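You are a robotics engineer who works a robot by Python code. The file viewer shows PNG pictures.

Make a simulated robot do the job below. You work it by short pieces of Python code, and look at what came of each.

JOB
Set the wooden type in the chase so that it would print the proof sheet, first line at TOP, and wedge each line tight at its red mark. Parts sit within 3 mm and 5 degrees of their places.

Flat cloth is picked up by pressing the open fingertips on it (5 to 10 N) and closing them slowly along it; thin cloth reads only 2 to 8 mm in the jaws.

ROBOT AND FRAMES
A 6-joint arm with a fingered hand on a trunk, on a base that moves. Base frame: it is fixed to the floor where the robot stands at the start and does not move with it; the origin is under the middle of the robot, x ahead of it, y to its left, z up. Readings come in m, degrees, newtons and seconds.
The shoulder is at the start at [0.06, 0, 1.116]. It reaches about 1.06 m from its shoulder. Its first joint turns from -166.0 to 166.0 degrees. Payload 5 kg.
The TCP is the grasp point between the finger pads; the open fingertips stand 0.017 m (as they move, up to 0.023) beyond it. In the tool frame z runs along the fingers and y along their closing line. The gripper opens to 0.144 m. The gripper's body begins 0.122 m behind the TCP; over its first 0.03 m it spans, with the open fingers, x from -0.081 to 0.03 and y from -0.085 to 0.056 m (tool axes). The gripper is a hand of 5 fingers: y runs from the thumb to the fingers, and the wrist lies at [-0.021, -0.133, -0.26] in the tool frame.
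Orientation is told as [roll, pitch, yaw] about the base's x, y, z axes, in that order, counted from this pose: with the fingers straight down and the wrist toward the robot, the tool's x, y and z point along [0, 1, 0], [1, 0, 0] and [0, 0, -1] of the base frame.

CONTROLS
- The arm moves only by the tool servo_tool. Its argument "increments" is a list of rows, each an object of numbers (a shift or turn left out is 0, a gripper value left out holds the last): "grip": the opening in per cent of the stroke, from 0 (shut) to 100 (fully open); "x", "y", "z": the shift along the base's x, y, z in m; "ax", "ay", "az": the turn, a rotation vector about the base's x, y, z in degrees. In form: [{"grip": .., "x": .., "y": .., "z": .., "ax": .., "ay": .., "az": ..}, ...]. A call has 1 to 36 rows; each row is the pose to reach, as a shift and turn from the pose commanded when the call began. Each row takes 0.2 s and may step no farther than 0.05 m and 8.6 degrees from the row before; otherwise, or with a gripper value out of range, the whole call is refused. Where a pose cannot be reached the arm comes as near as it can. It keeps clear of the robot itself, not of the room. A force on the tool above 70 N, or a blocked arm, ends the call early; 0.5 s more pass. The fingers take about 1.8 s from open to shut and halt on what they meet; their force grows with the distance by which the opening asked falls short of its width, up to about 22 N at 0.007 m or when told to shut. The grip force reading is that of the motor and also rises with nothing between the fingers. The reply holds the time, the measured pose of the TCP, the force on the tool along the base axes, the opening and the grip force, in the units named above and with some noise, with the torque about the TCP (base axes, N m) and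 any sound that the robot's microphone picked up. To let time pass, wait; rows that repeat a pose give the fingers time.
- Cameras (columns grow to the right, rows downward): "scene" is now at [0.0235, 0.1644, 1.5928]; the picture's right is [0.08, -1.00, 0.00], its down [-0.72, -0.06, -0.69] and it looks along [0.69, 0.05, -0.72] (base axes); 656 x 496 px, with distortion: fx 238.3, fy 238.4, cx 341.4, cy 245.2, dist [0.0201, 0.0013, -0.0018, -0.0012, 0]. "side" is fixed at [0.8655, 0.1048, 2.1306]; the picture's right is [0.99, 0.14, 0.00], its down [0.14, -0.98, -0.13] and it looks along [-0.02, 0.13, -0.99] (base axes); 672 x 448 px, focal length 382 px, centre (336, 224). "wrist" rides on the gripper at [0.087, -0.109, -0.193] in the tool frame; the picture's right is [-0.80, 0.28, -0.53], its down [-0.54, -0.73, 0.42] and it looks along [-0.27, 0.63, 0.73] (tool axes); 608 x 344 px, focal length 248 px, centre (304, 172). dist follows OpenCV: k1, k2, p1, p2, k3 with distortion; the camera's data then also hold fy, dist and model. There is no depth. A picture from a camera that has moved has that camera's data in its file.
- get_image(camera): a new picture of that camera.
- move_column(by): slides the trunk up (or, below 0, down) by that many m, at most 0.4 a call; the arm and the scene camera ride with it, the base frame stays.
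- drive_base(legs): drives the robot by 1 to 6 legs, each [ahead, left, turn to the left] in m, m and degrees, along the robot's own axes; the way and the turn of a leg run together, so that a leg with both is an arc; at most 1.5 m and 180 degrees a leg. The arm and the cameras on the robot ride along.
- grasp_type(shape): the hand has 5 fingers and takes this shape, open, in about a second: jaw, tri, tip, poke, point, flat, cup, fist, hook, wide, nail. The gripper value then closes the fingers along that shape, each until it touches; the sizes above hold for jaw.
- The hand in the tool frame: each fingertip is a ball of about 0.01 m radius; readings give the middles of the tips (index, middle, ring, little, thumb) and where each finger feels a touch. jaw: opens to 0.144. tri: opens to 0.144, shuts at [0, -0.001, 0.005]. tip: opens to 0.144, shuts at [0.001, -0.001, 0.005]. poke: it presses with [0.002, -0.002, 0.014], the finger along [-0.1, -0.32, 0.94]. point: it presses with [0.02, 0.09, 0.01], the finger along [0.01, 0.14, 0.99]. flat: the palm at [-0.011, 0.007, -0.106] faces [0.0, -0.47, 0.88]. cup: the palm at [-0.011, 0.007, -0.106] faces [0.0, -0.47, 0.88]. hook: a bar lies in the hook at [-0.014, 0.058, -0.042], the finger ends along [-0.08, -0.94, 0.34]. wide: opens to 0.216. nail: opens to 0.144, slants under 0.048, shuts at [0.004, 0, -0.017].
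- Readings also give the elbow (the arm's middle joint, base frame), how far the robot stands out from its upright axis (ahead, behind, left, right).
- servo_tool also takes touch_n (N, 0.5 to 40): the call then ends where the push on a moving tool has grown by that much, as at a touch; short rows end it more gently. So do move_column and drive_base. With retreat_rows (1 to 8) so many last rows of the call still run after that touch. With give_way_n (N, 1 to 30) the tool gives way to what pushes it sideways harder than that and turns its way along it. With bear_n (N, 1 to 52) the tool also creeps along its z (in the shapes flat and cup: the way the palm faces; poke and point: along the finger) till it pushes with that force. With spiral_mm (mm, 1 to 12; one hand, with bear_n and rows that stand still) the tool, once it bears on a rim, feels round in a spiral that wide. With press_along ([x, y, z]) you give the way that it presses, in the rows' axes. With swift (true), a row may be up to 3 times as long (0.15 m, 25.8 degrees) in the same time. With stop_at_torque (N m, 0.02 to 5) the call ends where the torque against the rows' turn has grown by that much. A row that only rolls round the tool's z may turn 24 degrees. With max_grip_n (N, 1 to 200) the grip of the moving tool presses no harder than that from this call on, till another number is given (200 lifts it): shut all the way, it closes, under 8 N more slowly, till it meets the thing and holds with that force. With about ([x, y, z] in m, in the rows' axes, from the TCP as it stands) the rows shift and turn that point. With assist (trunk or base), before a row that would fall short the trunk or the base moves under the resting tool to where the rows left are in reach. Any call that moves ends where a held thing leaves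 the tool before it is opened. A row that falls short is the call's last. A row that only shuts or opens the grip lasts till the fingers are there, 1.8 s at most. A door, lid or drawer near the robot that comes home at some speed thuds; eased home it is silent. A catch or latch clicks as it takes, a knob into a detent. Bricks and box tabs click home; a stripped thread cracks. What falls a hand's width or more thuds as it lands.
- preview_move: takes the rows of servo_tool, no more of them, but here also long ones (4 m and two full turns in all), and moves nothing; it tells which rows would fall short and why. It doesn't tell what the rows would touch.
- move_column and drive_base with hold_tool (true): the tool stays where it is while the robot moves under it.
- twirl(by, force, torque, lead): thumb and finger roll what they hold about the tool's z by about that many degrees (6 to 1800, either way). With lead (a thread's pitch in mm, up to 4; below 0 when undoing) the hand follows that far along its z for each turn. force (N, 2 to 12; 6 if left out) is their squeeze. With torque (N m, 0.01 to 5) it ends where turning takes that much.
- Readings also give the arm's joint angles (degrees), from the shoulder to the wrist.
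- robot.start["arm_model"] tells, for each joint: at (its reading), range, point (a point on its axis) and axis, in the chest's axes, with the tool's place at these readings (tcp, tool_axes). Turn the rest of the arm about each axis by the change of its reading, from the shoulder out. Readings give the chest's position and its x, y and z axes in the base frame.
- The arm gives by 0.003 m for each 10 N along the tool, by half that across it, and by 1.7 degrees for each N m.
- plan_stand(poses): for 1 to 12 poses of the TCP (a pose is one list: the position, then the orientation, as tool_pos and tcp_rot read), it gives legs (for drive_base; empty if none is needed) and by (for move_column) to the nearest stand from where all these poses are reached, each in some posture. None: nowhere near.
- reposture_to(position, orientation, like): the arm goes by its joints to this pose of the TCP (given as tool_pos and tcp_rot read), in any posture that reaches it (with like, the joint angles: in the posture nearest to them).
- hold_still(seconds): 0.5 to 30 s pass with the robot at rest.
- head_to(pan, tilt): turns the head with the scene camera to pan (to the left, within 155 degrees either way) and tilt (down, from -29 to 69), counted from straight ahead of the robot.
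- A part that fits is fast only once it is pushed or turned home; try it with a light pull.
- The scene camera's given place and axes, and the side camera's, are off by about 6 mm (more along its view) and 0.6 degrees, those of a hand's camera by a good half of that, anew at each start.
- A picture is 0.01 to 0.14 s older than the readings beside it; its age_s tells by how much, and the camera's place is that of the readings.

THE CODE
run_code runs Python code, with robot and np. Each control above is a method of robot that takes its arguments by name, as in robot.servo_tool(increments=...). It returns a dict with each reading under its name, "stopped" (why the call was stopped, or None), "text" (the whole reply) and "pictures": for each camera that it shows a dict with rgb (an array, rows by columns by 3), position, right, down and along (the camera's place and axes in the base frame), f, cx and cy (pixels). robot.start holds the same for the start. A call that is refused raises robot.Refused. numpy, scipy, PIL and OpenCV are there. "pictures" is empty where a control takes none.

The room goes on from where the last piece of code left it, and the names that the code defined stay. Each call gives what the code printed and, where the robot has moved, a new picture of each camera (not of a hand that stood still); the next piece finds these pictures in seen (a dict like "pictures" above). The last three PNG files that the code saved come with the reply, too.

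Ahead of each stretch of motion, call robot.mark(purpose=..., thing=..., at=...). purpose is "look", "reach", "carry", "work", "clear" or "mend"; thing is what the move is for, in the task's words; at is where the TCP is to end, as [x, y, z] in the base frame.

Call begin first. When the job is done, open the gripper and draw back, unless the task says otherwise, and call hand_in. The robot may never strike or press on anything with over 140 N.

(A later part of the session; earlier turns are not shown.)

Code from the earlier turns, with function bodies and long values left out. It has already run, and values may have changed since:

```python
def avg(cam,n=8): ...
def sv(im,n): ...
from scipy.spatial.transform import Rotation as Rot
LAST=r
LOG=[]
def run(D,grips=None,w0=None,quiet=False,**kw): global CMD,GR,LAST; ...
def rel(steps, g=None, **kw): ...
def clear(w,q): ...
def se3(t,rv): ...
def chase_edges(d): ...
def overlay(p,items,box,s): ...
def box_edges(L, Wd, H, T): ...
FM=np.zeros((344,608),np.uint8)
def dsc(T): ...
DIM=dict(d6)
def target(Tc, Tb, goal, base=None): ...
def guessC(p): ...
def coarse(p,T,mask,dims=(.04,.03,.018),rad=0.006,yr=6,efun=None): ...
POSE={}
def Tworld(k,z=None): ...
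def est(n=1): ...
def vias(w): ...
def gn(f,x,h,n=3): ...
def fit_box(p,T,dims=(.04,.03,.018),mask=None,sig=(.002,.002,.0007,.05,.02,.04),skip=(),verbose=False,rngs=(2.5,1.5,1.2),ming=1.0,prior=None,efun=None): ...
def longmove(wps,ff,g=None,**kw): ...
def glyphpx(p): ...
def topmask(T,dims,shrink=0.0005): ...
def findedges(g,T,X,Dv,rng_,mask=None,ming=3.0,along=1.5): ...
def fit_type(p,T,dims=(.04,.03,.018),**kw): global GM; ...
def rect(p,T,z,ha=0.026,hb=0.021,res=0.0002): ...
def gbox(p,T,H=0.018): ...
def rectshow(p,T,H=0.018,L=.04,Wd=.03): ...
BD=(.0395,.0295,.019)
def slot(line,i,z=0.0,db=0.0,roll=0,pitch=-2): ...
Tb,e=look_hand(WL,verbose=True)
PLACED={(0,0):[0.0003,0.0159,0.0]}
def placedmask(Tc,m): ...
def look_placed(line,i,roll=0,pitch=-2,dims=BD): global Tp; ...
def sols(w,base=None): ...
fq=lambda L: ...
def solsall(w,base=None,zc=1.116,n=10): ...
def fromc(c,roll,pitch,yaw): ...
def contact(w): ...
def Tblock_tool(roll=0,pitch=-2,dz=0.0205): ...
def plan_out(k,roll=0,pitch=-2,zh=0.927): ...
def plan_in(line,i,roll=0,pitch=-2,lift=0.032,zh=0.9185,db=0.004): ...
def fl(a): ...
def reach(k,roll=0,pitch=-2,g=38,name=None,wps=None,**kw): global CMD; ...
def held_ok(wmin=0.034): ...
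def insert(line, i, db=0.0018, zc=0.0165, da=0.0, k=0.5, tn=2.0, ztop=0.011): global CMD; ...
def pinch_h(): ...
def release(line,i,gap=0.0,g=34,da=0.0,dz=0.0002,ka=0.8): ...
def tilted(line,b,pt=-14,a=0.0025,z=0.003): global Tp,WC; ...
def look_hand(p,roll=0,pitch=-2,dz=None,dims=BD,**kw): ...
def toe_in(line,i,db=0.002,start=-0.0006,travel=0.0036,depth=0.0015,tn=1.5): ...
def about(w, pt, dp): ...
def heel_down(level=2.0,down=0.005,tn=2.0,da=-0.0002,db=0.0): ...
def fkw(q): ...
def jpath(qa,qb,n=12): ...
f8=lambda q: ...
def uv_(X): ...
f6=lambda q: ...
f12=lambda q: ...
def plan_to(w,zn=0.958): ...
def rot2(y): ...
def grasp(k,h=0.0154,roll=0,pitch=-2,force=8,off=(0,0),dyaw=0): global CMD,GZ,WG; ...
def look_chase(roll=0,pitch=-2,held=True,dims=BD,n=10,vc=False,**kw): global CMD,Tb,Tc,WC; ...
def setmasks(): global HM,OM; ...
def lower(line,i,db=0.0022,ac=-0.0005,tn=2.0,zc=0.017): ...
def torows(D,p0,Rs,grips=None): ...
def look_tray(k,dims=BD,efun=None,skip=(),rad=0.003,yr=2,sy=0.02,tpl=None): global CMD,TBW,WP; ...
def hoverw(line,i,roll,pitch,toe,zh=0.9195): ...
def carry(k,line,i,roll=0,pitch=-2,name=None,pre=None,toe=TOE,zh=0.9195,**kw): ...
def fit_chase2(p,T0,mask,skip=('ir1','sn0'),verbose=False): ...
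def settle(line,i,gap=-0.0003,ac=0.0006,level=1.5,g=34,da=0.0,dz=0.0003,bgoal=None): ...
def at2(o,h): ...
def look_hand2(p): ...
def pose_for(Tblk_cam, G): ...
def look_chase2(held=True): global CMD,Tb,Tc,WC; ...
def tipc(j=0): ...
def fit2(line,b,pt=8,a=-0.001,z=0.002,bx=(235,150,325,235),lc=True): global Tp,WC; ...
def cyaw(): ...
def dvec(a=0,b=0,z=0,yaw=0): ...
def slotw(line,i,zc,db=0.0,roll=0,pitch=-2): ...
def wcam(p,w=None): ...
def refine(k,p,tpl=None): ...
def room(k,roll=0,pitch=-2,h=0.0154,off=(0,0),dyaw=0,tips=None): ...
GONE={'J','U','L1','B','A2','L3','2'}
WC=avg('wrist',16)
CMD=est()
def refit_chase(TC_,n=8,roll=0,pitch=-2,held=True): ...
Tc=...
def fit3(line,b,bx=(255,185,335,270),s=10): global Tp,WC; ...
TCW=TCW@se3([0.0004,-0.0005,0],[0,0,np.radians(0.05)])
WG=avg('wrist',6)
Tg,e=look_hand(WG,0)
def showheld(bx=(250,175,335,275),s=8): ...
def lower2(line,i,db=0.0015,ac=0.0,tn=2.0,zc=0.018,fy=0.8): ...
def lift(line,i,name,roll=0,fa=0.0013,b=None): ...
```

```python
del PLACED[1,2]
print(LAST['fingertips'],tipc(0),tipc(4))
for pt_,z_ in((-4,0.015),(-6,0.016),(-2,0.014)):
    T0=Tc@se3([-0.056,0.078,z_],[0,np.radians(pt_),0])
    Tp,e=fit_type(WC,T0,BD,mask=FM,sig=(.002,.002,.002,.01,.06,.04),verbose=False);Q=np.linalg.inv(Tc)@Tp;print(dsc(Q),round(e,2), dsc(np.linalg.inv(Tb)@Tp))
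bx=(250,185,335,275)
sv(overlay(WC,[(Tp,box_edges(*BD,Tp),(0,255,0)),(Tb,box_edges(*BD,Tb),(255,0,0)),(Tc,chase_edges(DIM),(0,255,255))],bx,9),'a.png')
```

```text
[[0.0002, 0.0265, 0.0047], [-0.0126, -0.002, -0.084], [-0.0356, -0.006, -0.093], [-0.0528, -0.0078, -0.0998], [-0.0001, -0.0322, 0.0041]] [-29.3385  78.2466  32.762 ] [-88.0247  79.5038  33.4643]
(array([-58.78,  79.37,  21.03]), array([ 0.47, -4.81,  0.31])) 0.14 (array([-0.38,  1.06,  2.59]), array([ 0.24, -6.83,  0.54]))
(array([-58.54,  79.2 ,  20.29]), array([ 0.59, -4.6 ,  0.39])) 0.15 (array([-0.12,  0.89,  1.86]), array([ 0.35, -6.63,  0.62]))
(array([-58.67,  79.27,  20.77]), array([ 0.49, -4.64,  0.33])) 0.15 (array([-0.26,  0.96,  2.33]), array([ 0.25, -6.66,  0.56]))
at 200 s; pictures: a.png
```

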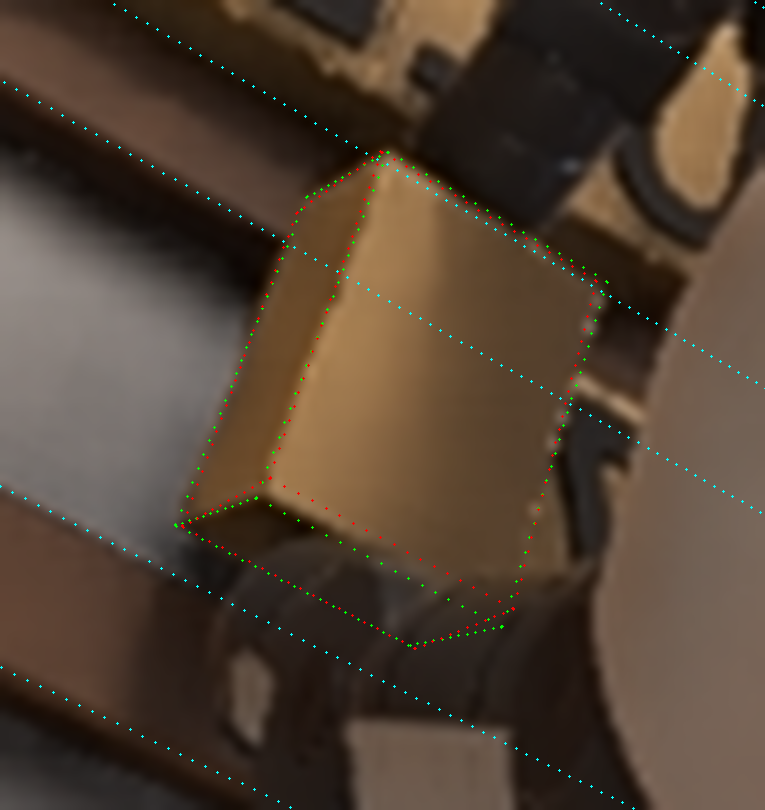

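```python
robot.mark(purpose='mend',thing='space block',at=fl(CMD[:3]+[0,0,-0.013]))
rel([dvec(0,0,0)],[0])
look_chase(0,held=False);WC=avg('wrist',20)
def heldfree(line,a,b,z,pt,bx=(250,180,335,275)):
    global Tb
    T0=Tc@se3([a-0.058*line,b,z],[0,np.radians(pt),0])
    Tb,e=fit_type(WC,T0,BD,mask=FM,sig=(.001,.002,.002,.01,.06,.04),verbose=False);print('held in chase',*dsc(np.linalg.inv(Tc)@Tb),round(e,2))
    showheld(bx)
heldfree(1,0.0,0.078,0.017,-4.7)
```

```text
t 201.2 stop None | cam-pose [ 0.8795 -0.1894  0.925 ] [0.28 0.22 7.13] | err [ 0.4  0.3 -0.3] | F [-0.9, 0.9, 0.0] w 0.0394 ff 8.6 q [42.2, 46.0, 0.0, 70.3, 25.2, 48.3, -79.1]
   ['mean force: [-0.18, 0.1, 0.05]', 'touch: [[0.0002, 0.019, 0.0053], -, -, -, [0.0005, -0.0212, 0.0033]]', "joints allow a turn about the tool's z of: [20.0, -40.0]"]
chase res 0.30 vs known [0.64 0.08 0.03] [-0.03  0.14  0.18]
held in chase [-58.66  80.05  20.6 ] [ 1.15 -2.84  0.11] 0.22
[-55.5252  78.7473  32.6391] [-29.359   78.248   32.6877] [-86.2535  79.1645  33.3986]
at 201 s; pictures: scene, wrist, side, a.png
```

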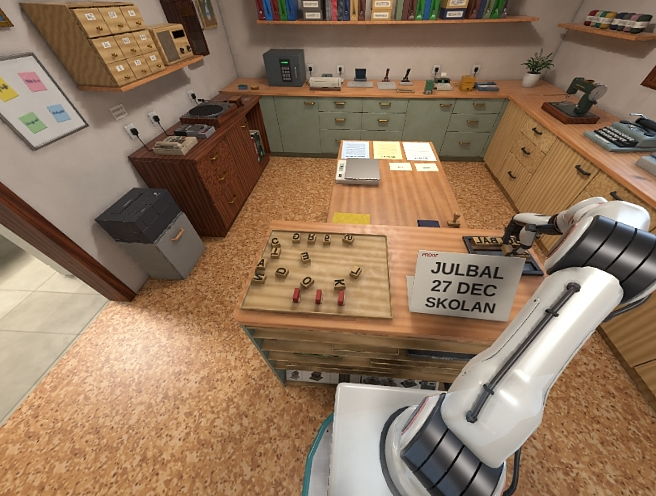

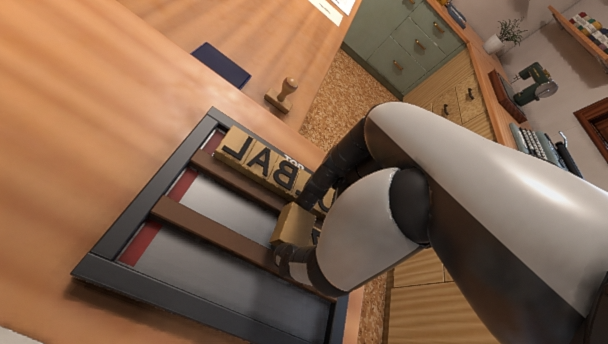

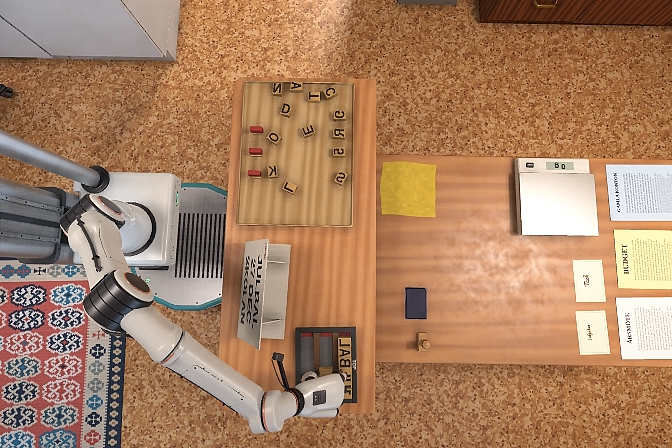

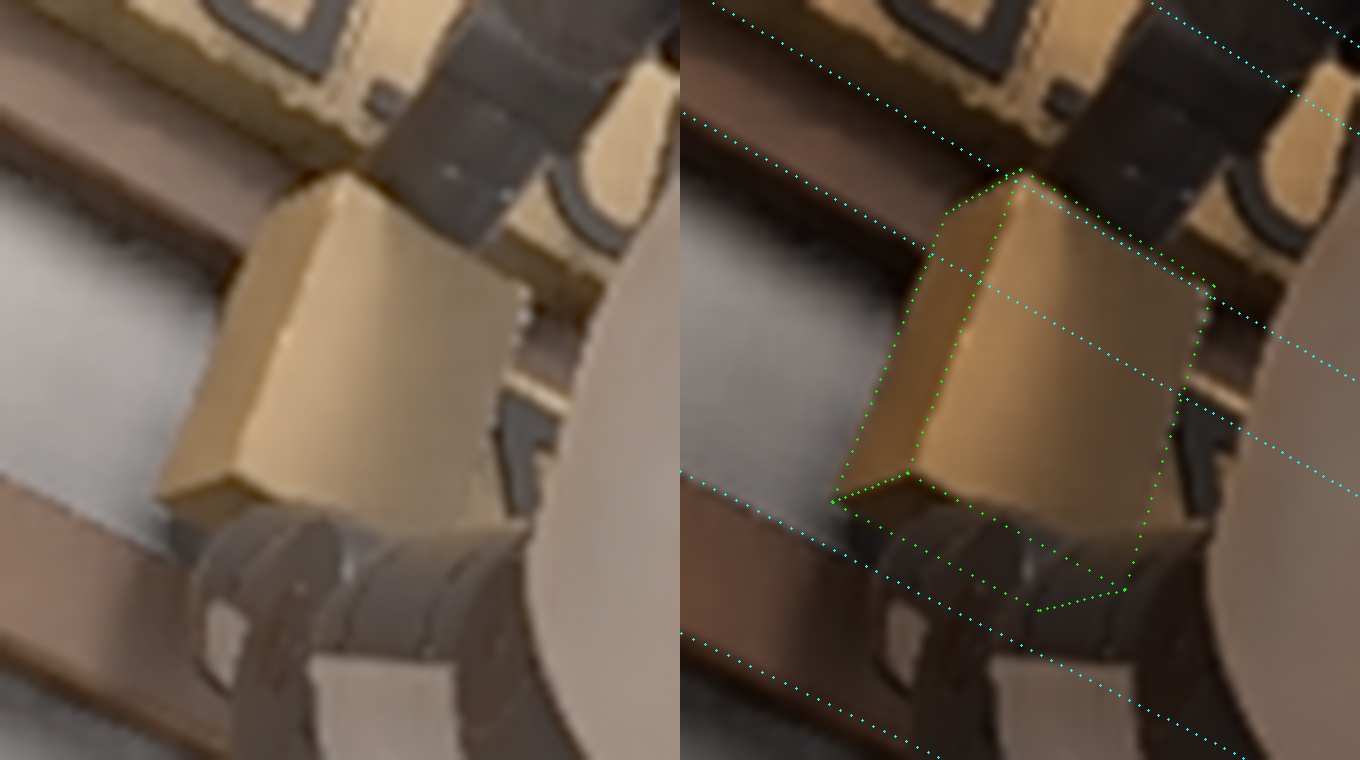

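```python
T0=Tc@se3([-0.0573,0.079,0.018],[0,np.radians(-3),0])
Tb,e=fit_type(WC,T0,BD,mask=FM,sig=(.0005,.002,.0006,.01,.03,.03));print(*dsc(np.linalg.inv(Tc)@Tb),e)
Tsp=Tb.copy()
lower(1,2,db=0.0015,ac=-0.0002)
look_chase(0,held=False)
Tb,e=fit_type(WC,Tsp,BD,mask=FM,sig=(.0005,.002,.0006,.01,.02,.03));print('held',*dsc(np.linalg.inv(Tc)@Tb),e);showheld()
```

```text
[-57.57  79.3   18.39] [ 1.12 -2.83  0.48] 0.23825335625167457
   shift [-0.2 -2.9  0.  -0.  -0.  -0.5]
t 203.5 stop stopped in row 8: the force on the tool changed by as much as was asked; the commanded pose now lies on the row's line, as far along as the tool got | cam-pose [ 0.8786 -0.1936  0.912 ] [0.28 0.27 6.67] | err [-0.3 -1.   1.5] | F [-0.5, 0.1, 0.1] w 0.0395 ff 7.9 q [42.3, 47.0, 0.0, 70.4, 26.1, 47.1, -79.3]
   ['touch: [[0.0001, 0.0188, 0.0048], -, -, -, [-0.0003, -0.0207, 0.004]]', "joints allow a turn about the tool's z of: [20.0, -40.0]", "stopped in row 8: the force on the tool changed by as much as was asked; the commanded pose now lies on the row's line, as far along as the tool got"]
chase res 0.30 vs known [-0.05 -0.99 -1.25] [-0.07  0.13  0.2 ]
held [-58.66  77.12   6.24] [ 1.77 -1.94 -0.78] 0.17376618997189464
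[-55.9019  76.3461  20.0875] [-29.7405  75.6404  20.119 ] [-86.6255  77.0051  20.867 ]
at 203 s; pictures: scene, wrist, side, a.png
```

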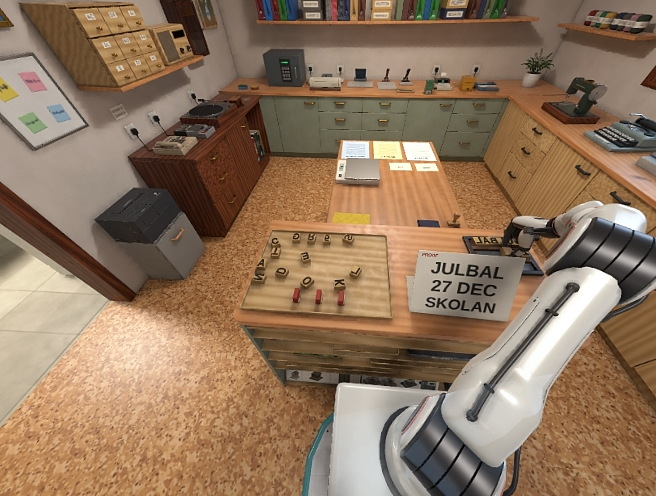

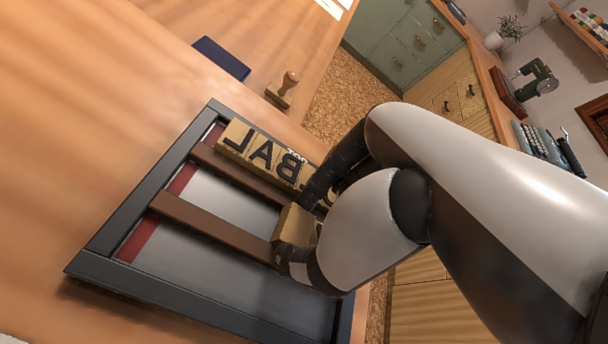

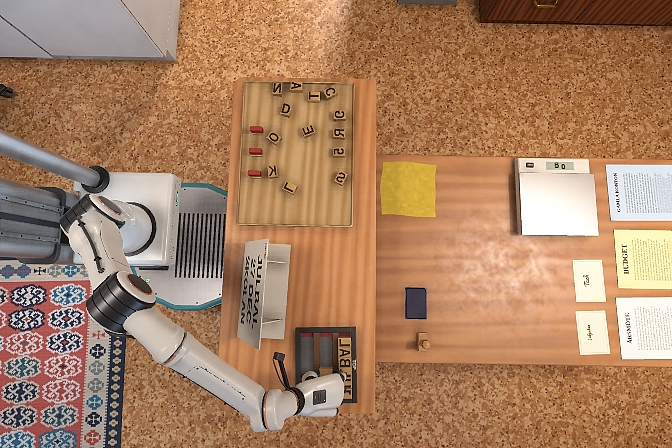

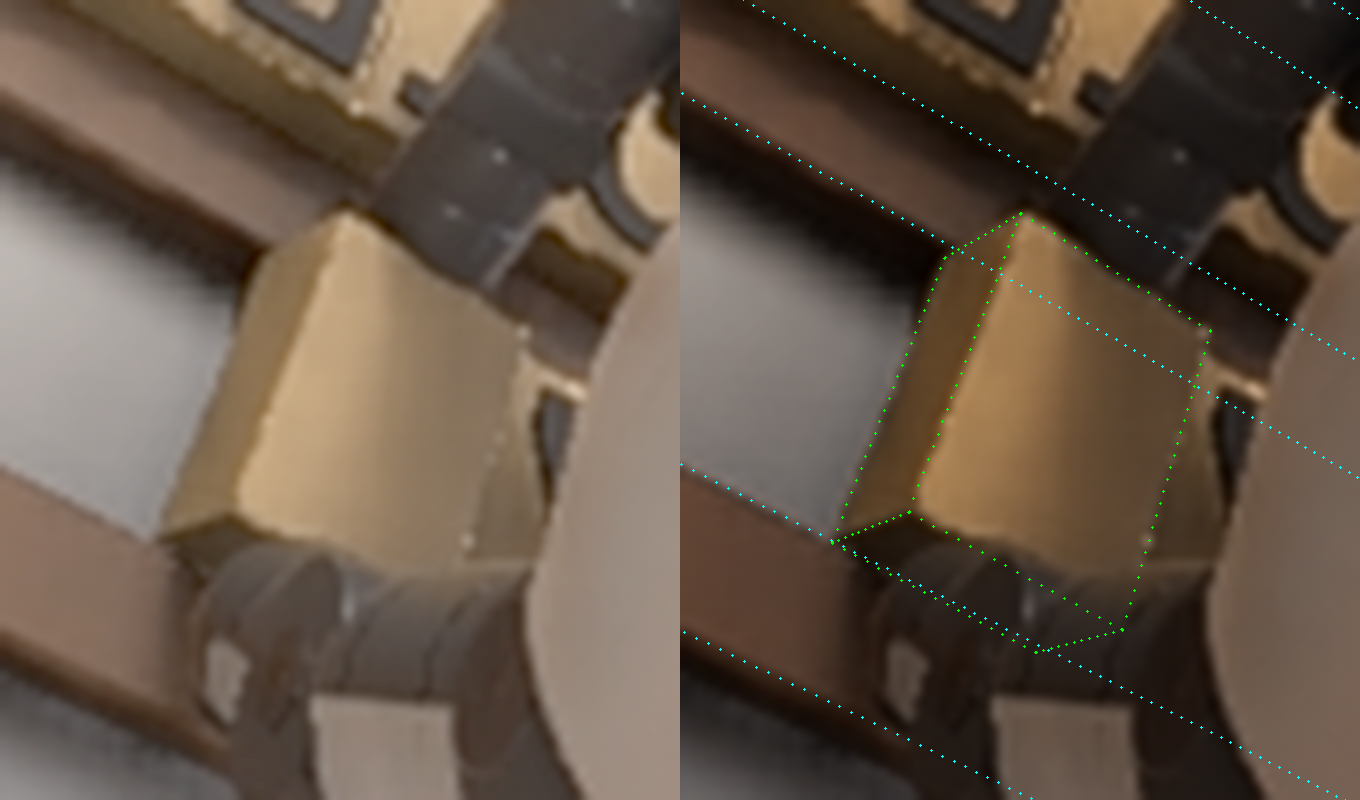

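```python
lower2(1,2,db=0.0012,ac=0.0002,zc=0.0172,tn=2.5)
look_chase(0,held=False)
Tb,e=fit_type(WC,Tsp,BD,mask=FM,sig=(.0005,.002,.0006,.01,.02,.03));print('held',*dsc(np.linalg.inv(Tc)@Tb),e);showheld()
```

```text
shift [ 1.  -0.8 -0.   0.   0.   0.6]
t 204.4 stop None | cam-pose [ 0.8792 -0.1942  0.9118] [0.39 0.04 7.17] | err [-0.3 -0.2  2.4] | F [1.1, -0.9, 0.9] w 0.038 ff 7.9 q [42.5, 47.4, 0.0, 69.9, 26.5, 47.7, -80.3]
   ['touch: [[-0.0001, 0.0187, 0.0052], -, -, -, [0.0, -0.0217, 0.0042]]', "joints allow a turn about the tool's z of: [20.0, -40.0]"]
chase res 0.30 vs known [ 0.14 -0.37 -0.16] [-0.06  0.13  0.26]
held [-58.    75.69   5.12] [ 1.7  -3.19  0.7 ] 0.15370120559175882
[-55.4412  75.3159  19.3817] [-29.78    74.6438  19.4287] [-87.2572  76.2507  19.1241]
at 204 s; pictures: scene, wrist, side, a.png
```

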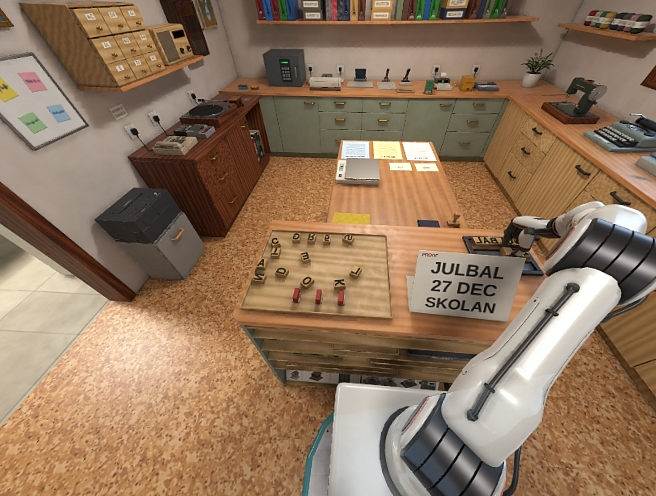

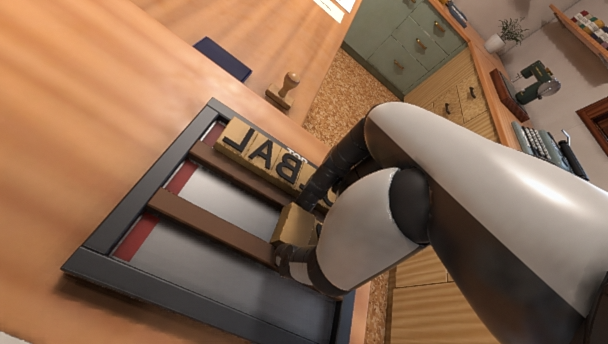

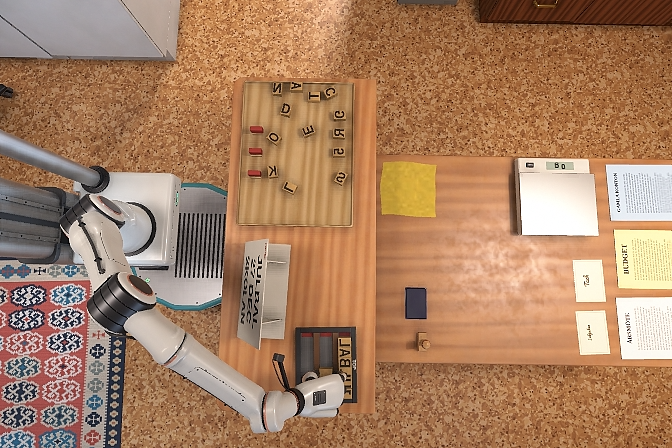

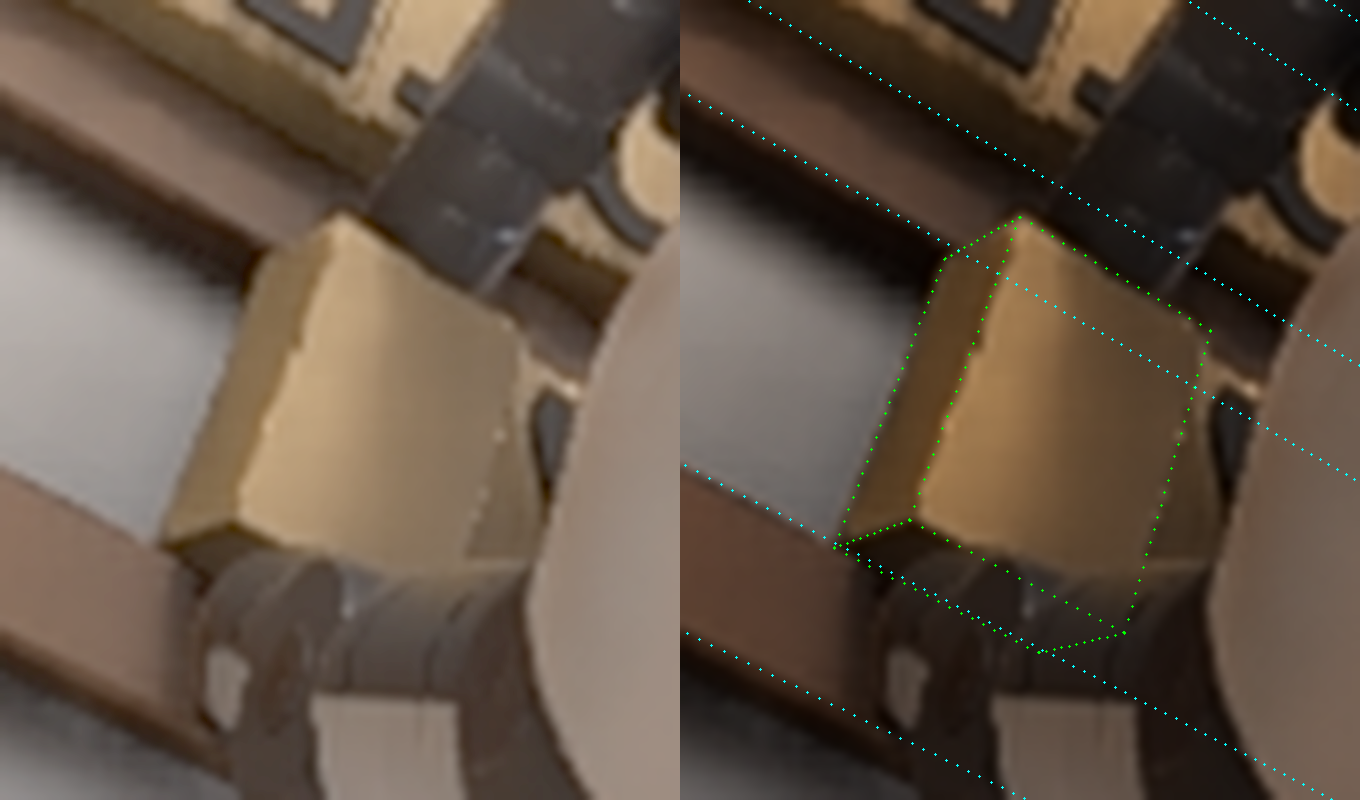

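```python
rel([dvec(0,-0.0006,0.0004),dvec(-0.003,-0.0006,0.001)],[0,33])
look_placed(1,2,0);print(pinch_h(),tipc(0),tipc(4));fit3(1,0.075)
```

```text
t 205.2 stop None | cam-pose [ 0.8771 -0.1952  0.913 ] [0.33 0.01 7.12] | err [ 0.8 -0.5  0.3] | F [0.0, -0.2, -0.4] w 0.041 ff 0.1 q [42.8, 47.3, 0.0, 70.0, 26.7, 47.8, -80.8]
   ["joints allow a turn about the tool's z of: [20.0, -40.0]"]
chase res 0.29 vs known [-0.12 -0.08  0.14] [-0.1   0.17  0.23]
{'tx1': (4, -0.09), 'ty1': (26, 0.24), 'by1': (26, -0.08), 'v11': (8, 0.2), 'tx-1': (1, 1.64), 'v-11': (12, -0.51)}
placed 1 2 [-57.71  74.29  -0.67] [ 0.02 -0.07  0.42] res 0.29
[-57.3872  73.3775  19.9472] [-29.0222  72.8312  20.2073] [-90.91    74.152   20.6772]
(array([-56.89,  74.16,  -0.77]), array([-0.09, -5.03,  0.8 ])) 0.13
(array([-59.25,  75.45,   3.04]), array([-0.19, -4.09,  0.06])) 0.16
(array([-60.87,  75.83,   3.8 ]), array([-0.24,  3.89, -0.99])) 0.27
at 205 s; pictures: scene, wrist, side, a.png
```

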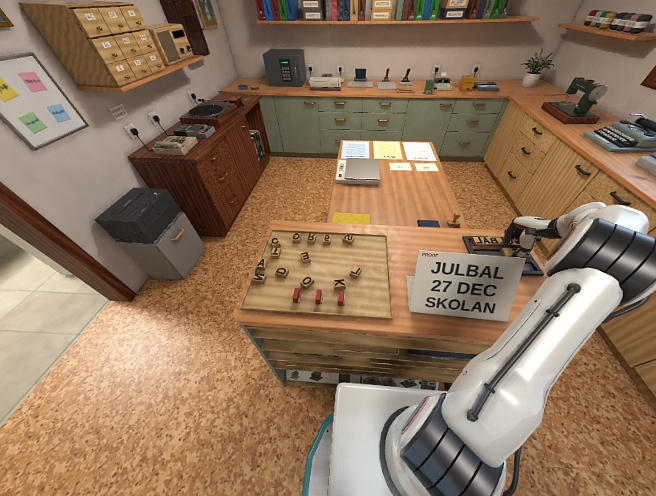

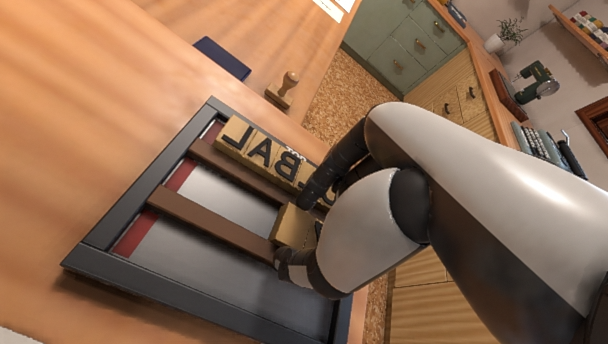

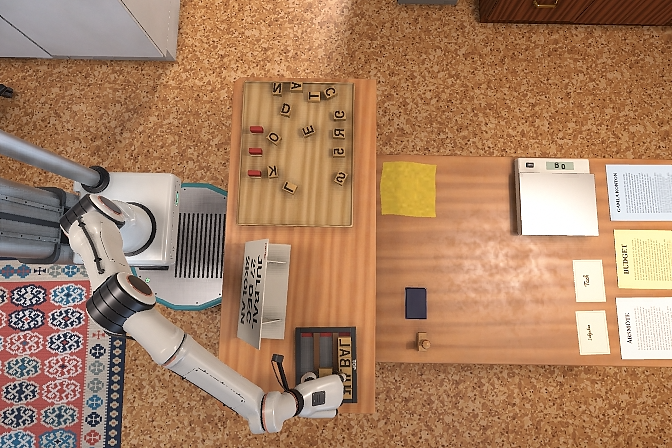

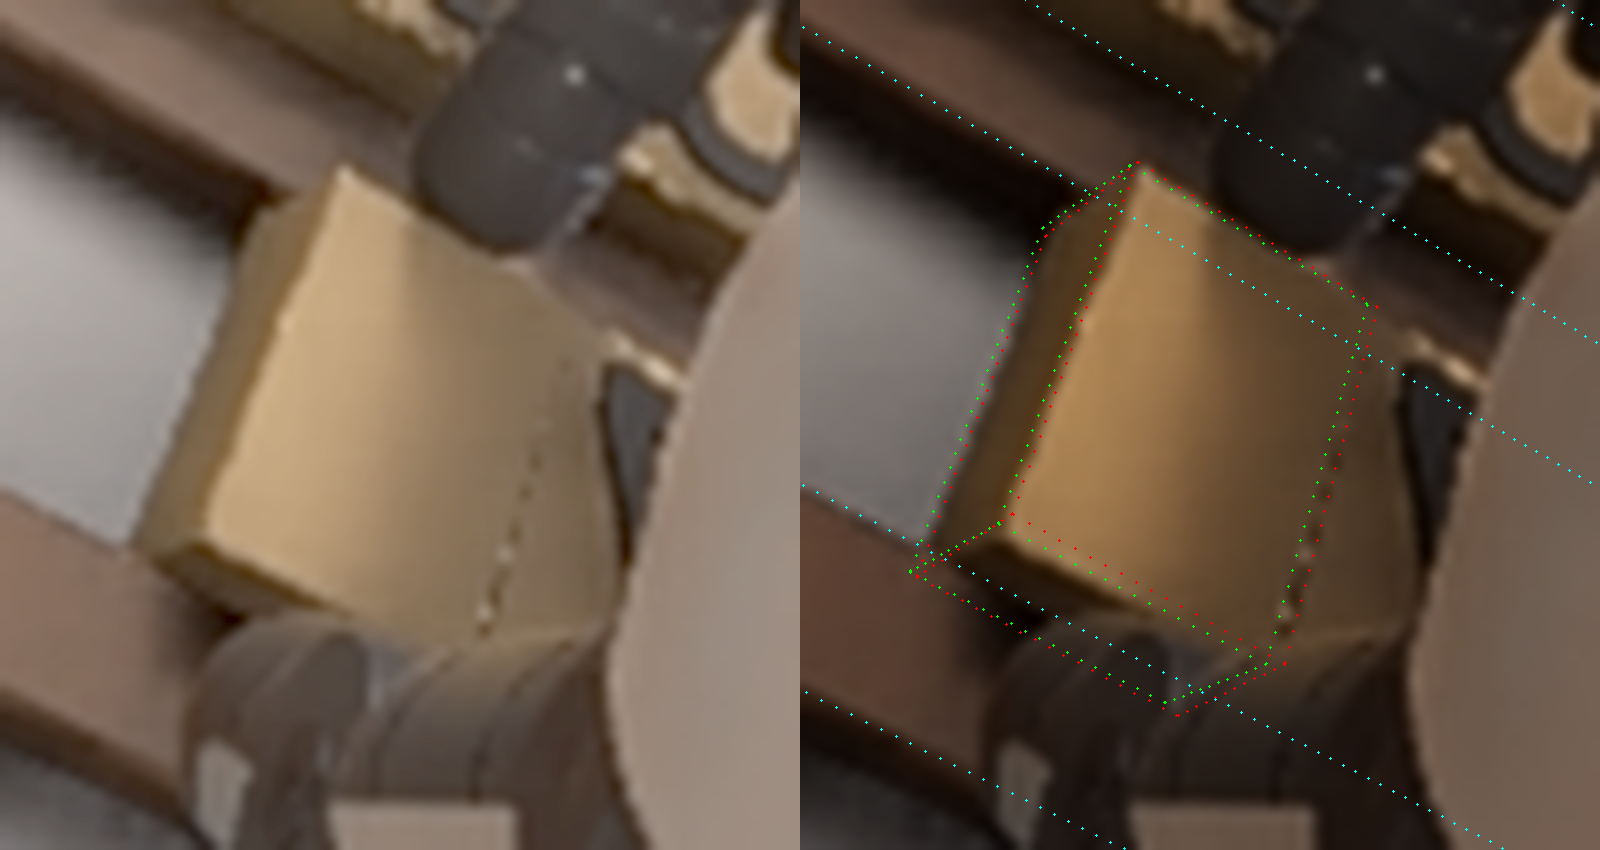

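```python
for _ in range(3):
    r_=robot.get_image(camera='wrist');print({k:r_.get(k) for k in('time','grip_width','finger_force','fingertips','touch','contact_force')})
print(r_['text'][:900])
for c,r_,p_ in LOG[-12:]: print(r_['time'],r_['grip_width'],r_['finger_force'],r_['fingertips'][0],r_['fingertips'][4])
```

```text
{'time': None, 'grip_width': None, 'finger_force': None, 'fingertips': None, 'touch': None, 'contact_force': None}
{'time': None, 'grip_width': None, 'finger_force': None, 'fingertips': None, 'touch': None, 'contact_force': None}
{'time': None, 'grip_width': None, 'finger_force': None, 'fingertips': None, 'touch': None, 'contact_force': None}
taken
181.2 0.0406 0.1 [0.0006, 0.0316, 0.0056] [-0.0009, -0.0318, 0.004]
186.5 0.0545 0.1 [0.0004, 0.0374, 0.006] [-0.0001, -0.0378, 0.004]
189.0 0.0394 8.1 [0.0013, 0.0266, 0.0056] [-0.0006, -0.0307, 0.0045]
194.1 0.0377 8.3 [-0.0008, 0.0258, 0.0058] [-0.0005, -0.0302, 0.0049]
196.0 0.0378 8.0 [-0.0008, 0.0258, 0.0058] [-0.0007, -0.0293, 0.0037]
197.7 0.0377 8.1 [-0.0008, 0.0258, 0.0058] [-0.0007, -0.0293, 0.0037]
199.1 0.0396 0.1 [0.0, 0.0279, 0.0056] [-0.0001, -0.0322, 0.0041]
200.2 0.0424 0.1 [0.0002, 0.0265, 0.0047] [-0.0001, -0.0322, 0.0041]
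201.2 0.0394 8.6 [0.0002, 0.0265, 0.0047] [-0.0004, -0.0304, 0.0041]
203.5 0.0395 7.9 [0.0002, 0.0265, 0.0047] [-0.0004, -0.0304, 0.0041]
204.4 0.038 7.9 [0.0, 0.026, 0.0048] [0.0001, -0.0315, 0.005]
205.2 0.041 0.1 [0.0002, 0.0287, 0.0046] [-0.0001, -0.0332, 0.004]
at 205 s; pictures: none, as the robot has not moved
```

```python
lift(1,2,'space block',fa=0.0003)
```

```text
t 206.4 stop None | cam-pose [ 0.8778 -0.191   0.9264] [0.38 0.02 7.17] | err [ 0.5  1.5 -0.2] | F [0.0, -0.1, -0.6] w 0.0486 ff 0.0 q [42.5, 46.0, 0.0, 70.3, 25.6, 48.6, -79.8]
   ["joints allow a turn about the tool's z of: [20.0, -40.0]"]
chase res 0.31 vs known [-0.02  0.51  0.37] [-0.06  0.15  0.22]
(array([-57.89,  74.52,  -1.01]), array([-0.14, -0.67,  0.56])) 0.12
(array([-59.91,  75.82,   3.03]), array([-0.25, -0.44, -0.03])) 0.16
(array([-61.46,  76.2 ,   3.9 ]), array([-0.19,  5.85, -0.12])) 0.28
at 206 s; pictures: scene, wrist, side, a.png
```

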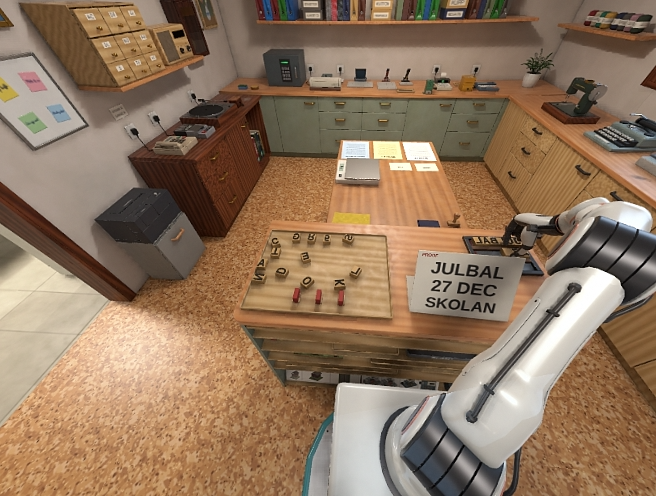

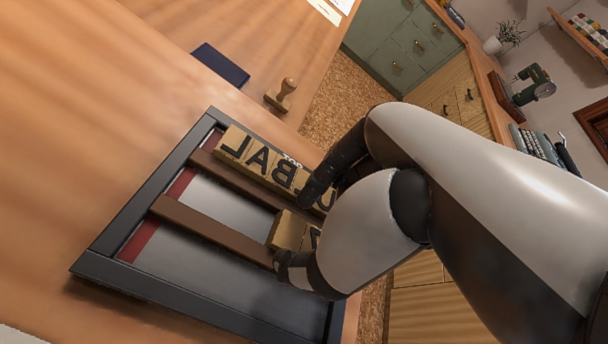

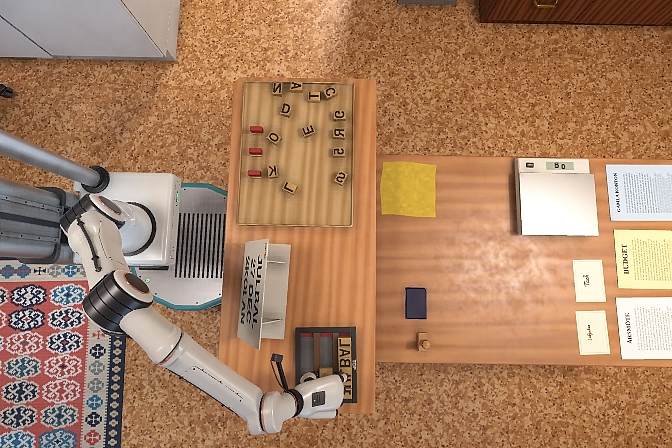

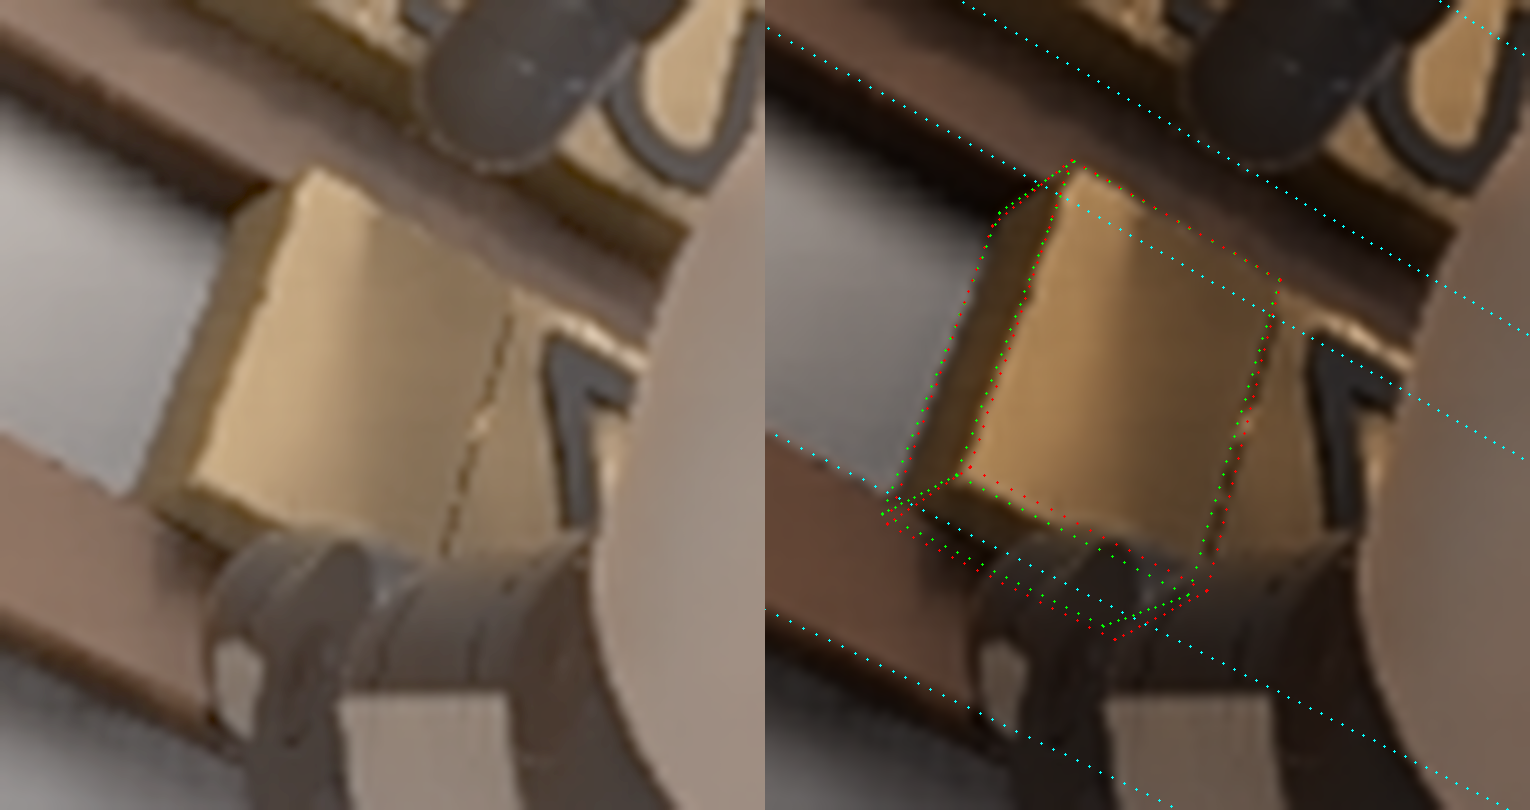

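```python
PLACED[1,2]=[-0.058,0.0749,0]
TCW=TCW@se3([0.0002,-0.0002,0],[0,0,np.radians(0.15)])
def options(k,line,i,rolls=(0,10,15,20),base=None):
    for r_ in rolls:
        w_=fromc(np.r_[POSE[k][:2],0.927],r_,-2,POSE[k][2]);w2=fromc(np.r_[POSE[k][:2],0.901],r_,-2,POSE[k][2])
        print(r_,[np.round(q) for q in sols(w_,base)],[np.round(q) for q in sols(w2,base)])
        w_=slotw(line,i,0.908,0,r_,2);print('   chase',[(np.round(q),np.round(clear(w_,q)[0],3),clear(w_,q)[1]) for q in sols(w_)])
options('D',1,3);options('E',1,4,(-10,0,10,15,20))
print(robot.start['arm_model'])
```

```text
0 [array([-50.,  64.,  38., -78., 148.,  91.])] [array([-49.,  65.,  39., -74., 143.,  96.])]
   chase [(array([ 40.,  44.,  75.,  25.,  46., -79.]), np.float64(0.052), 'cam')]
10 [array([-53.,  59.,  49., -73., 133., 111.])] [array([-53.,  60.,  50., -70., 130., 114.])]
   chase [(array([ 43.,  50.,  65.,  24.,  60., -80.]), np.float64(0.063), 'cam')]
15 [array([-54.,  57.,  53., -72., 129., 119.])] [array([-54.,  59.,  54., -70., 125., 122.])]
   chase [(array([ 44.,  54.,  60.,  24.,  67., -80.]), np.float64(0.072), 'cam')]
20 [array([-56.,  56.,  57., -73., 125., 125.])] [array([-56.,  57.,  57., -71., 122., 129.])]
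   chase [(array([ 46.,  58.,  54.,  23.,  74., -80.]), np.float64(0.082), 'cam')]
-10 [array([-38.,  23., 107., -60.,  23.,  51.])] [array([-38.,  26., 108., -67.,  21.,  60.])]
   chase [(array([ 35.,  37.,  88.,  25.,  29., -74.]), np.float64(0.04), 'cam')]
0 [array([-33.,  22., 109., -30.,  13.,  29.])] [array([-32.,  25., 110., -39.,  10.,  40.])]
   chase [(array([ 38.,  41.,  80.,  27.,  43., -78.]), np.float64(0.05), 'cam')]
10 [array([-27.,  22., 110.,  36.,  12., -33.])] [array([-27.,  25., 111.,  51.,   9., -47.])]
   chase [(array([ 41.,  46.,  72.,  27.,  56., -79.]), np.float64(0.06), 'cam')]
15 [array([-25.,  23., 110.,  57.,  16., -55.])] [array([-25.,  26., 111.,  70.,  14., -68.])]
   chase [(array([ 43.,  49.,  67.,  26.,  63., -80.]), np.float64(0.063), 'cam')]
20 [array([-22.,  24., 110.,  68.,  21., -67.])] [array([-22.,  27., 111.,  77.,  20., -77.])]
   chase [(array([ 44.,  53.,  63.,  26.,  69., -80.]), np.float64(0.069), 'cam')]
{'at': [-95.59, -12.19, 0.0, 113.25, -68.58, 101.87, 69.48], 'range': [[-164.0, 164.0], [-84.0, 118.0], [0.0, 0.0], [2.0, 147.0], [-164.0, 164.0], [-164.0, 164.0], [-172.0, 172.0]], 'point': [[0.0603, -0.0011, -0.1714], [0.0604, -0.0014, 0.0002], [0.0626, -0.0238, 0.1039], [0.064, -0.038, 0.3542], [0.0507, 0.0977, 0.3676], [0.024, 0.3702, 0.3144], [0.0661, 0.3703, 0.2585]], 'axis': [[-0.0003, 0.0012, -1.0], [-0.9952, -0.0975, 0.0002], [0.0, 0.0, 0.0], [-0.9952, -0.0975, 0.0002], [-0.0957, 0.977, -0.1906], [-0.3478, 0.3049, -0.8866], [0.6008, 0.0011, -0.7994]], 'slides': [False, False, False, False, False, False, False], 'tcp': [0.157, 0.3919, 0.0541], 'tool_axes': [[0.0002, 1.0, 0.0015], [1.0, -0.0002, -0.0013], [-0.0013, 0.0015, -1.0]]}
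at 206 s; pictures: none, as the robot has not moved
```

```python
k='D';wps=plan_out(k,15);wps[0]=CMD+dvec(0,0.01,0.018)
print(np.round(wps,3))
reach('D',15,wps=wps)
look_tray('D');room('D',15)
```

```text
[[  0.876  -0.182   0.944   0.35    0.052   7.185]
 [  0.896   0.009   0.962   7.675  -2.     -1.325]
 [  0.818   0.231   0.975  15.     -2.    -19.016]
 [  0.649   0.584   0.958  15.     -2.    -90.82 ]
 [  0.626   0.632   0.932  15.     -2.    -97.064]]
rows 29 ikerr 0.0001 clear 0.044 hand qend [-54.  57.  53. -72. 129. 118.] min|q6| 10.0
t 213.4 stop None | cam-pose [0.6261 0.632  0.932 ] [ 14.93  -1.94 -96.92] | err [-0.8 -0.3  0.9] | F [-0.2, -0.1, -0.6] w 0.0545 ff 0.1 q [-53.9, 55.6, 0.0, 55.1, -71.0, 126.8, 119.4]
   ["joints allow a turn about the tool's z of: [60.0, -150.0]"]
   real-wanted [ 0.3 -1.2  0.4 -0.1  0.1  0.2]
   by glyph [  0.6273   0.632  -98.3413] 0.11 0.83
D seen at [  0.6272   0.6317 -98.3004] change [ 0.2 -0.1 -1.2] res 0.3
   index centre to blocks [(15.4, 'D'), (55.0, 'O'), (67.7, 'E')] z 16.3 u,v 0.6909 0.5162
   thumb centre to blocks [(20.5, 'D'), (28.5, 'A1'), (31.3, 'N')] z 15.2 u,v 0.7095 0.5898
at 213 s; pictures: scene, wrist, side, a.png
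```

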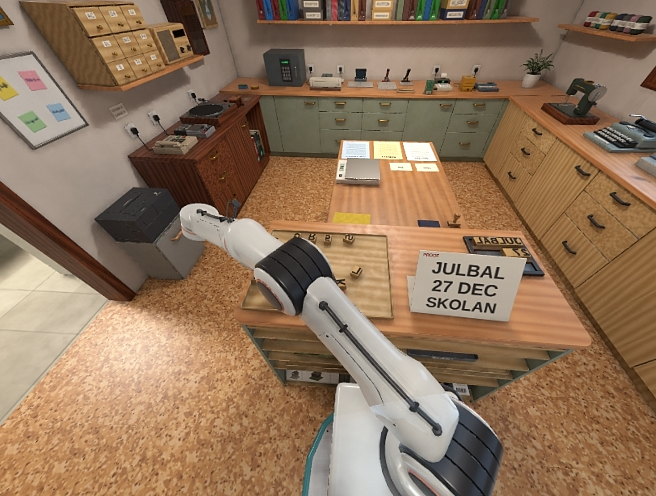

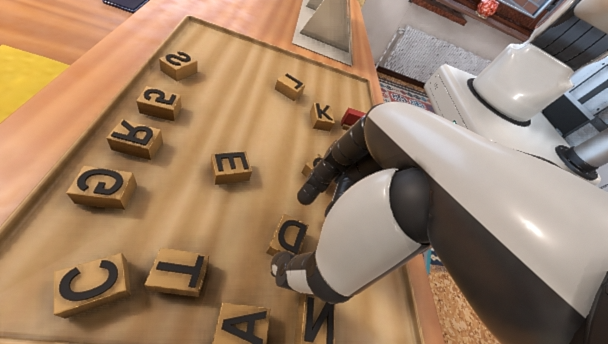

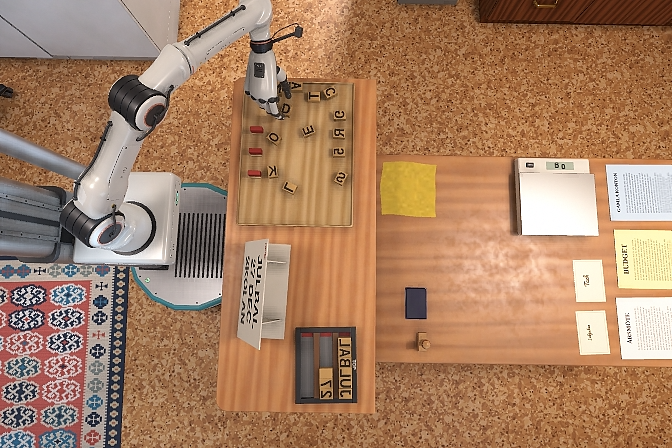

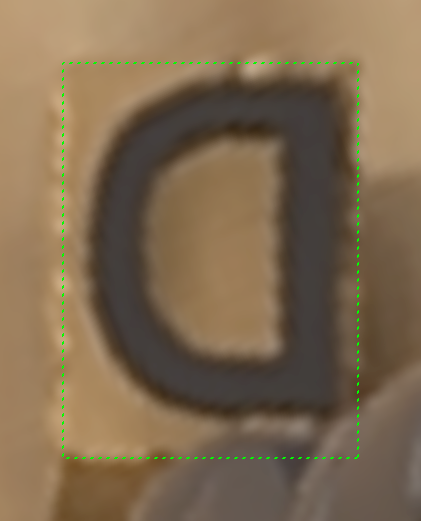

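```python
PD=wcam(WP)
def pick(k,roll,emax=0.45,**kw):
    global WG,Tg
    grasp(k,roll=roll,**kw);held_ok(0.032)
    WG=avg('wrist',6);Tg,e=look_hand(WG,roll);GONE.add(k)
    sv(overlay(WG,[(Tg,box_edges(*BD,Tg),(0,255,0))],(245,180,335,290),6),'b.png')
    assert e<emax
pick('D',15)
carry('D',1,3,15,zh=0.9215)
look_chase(15);showheld()
```

```text
t 216.2 stop None | cam-pose [0.6256 0.6344 0.9055] [ 14.9   -2.29 -98.32] | err [-0.7  0.5 -0.5] | F [-0.9, -0.7, 0.0] w 0.0351 ff 7.9 q [-53.8, 59.0, 0.0, 52.8, -70.1, 126.6, 121.2]
   ['touch: [[0.0005, 0.019, 0.0062], -, -, -, [0.0002, -0.0211, 0.0037]]', "joints allow a turn about the tool's z of: [60.0, -150.0]"]
   at grasp real-wanted [ 0.2  0.6 -0.7 -0.1 -0.3 -0. ]
   tips [0.0001, 0.0267, 0.0074] [0.0001, -0.0296, 0.0042]
in hand vs nominal [-2.48 -0.39 -0.72] [ 0.01 -0.07 -0.77] res 0.26 tips -1.4
rows 28 ikerr 0.0001 clear 0.043 hand qend [ 44.  53.  59.  23.  68. -79.] min|q6| 10.0
t 222.3 stop None | cam-pose [ 0.8741 -0.1599  0.9268] [15.31  1.96  8.25] | err [-0.2  0.6  0.2] | F [-0.2, -0.7, -0.7] w 0.0347 ff 8.0 q [44.2, 52.9, 0.0, 59.5, 22.8, 67.7, -78.6]
   ['touch: [[0.0004, 0.0187, 0.0061], -, -, -, [0.0003, -0.0205, 0.0041]]', "joints allow a turn about the tool's z of: [110.0, -30.0]"]
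   real-wanted [-1.  -0.4  0.9  0.3 -0.1 -0.3]
chase res 0.41 vs known [ 0.11 -0.03 -0.27] [-0.08  0.18 -0.02]
in hand vs nominal [-2.48  0.81  0.28] [ 0.01 -0.14  0.62] res 0.25 tips -1.8
held in chase [-58.91 110.46  21.35] [0.44 3.6  0.31]
[-55.5395 109.5377  34.9424] [-30.2223 109.6694  32.7907] [-85.4369 109.6442  36.4626]
at 222 s; pictures: scene, wrist, side, b.png, a.png
```

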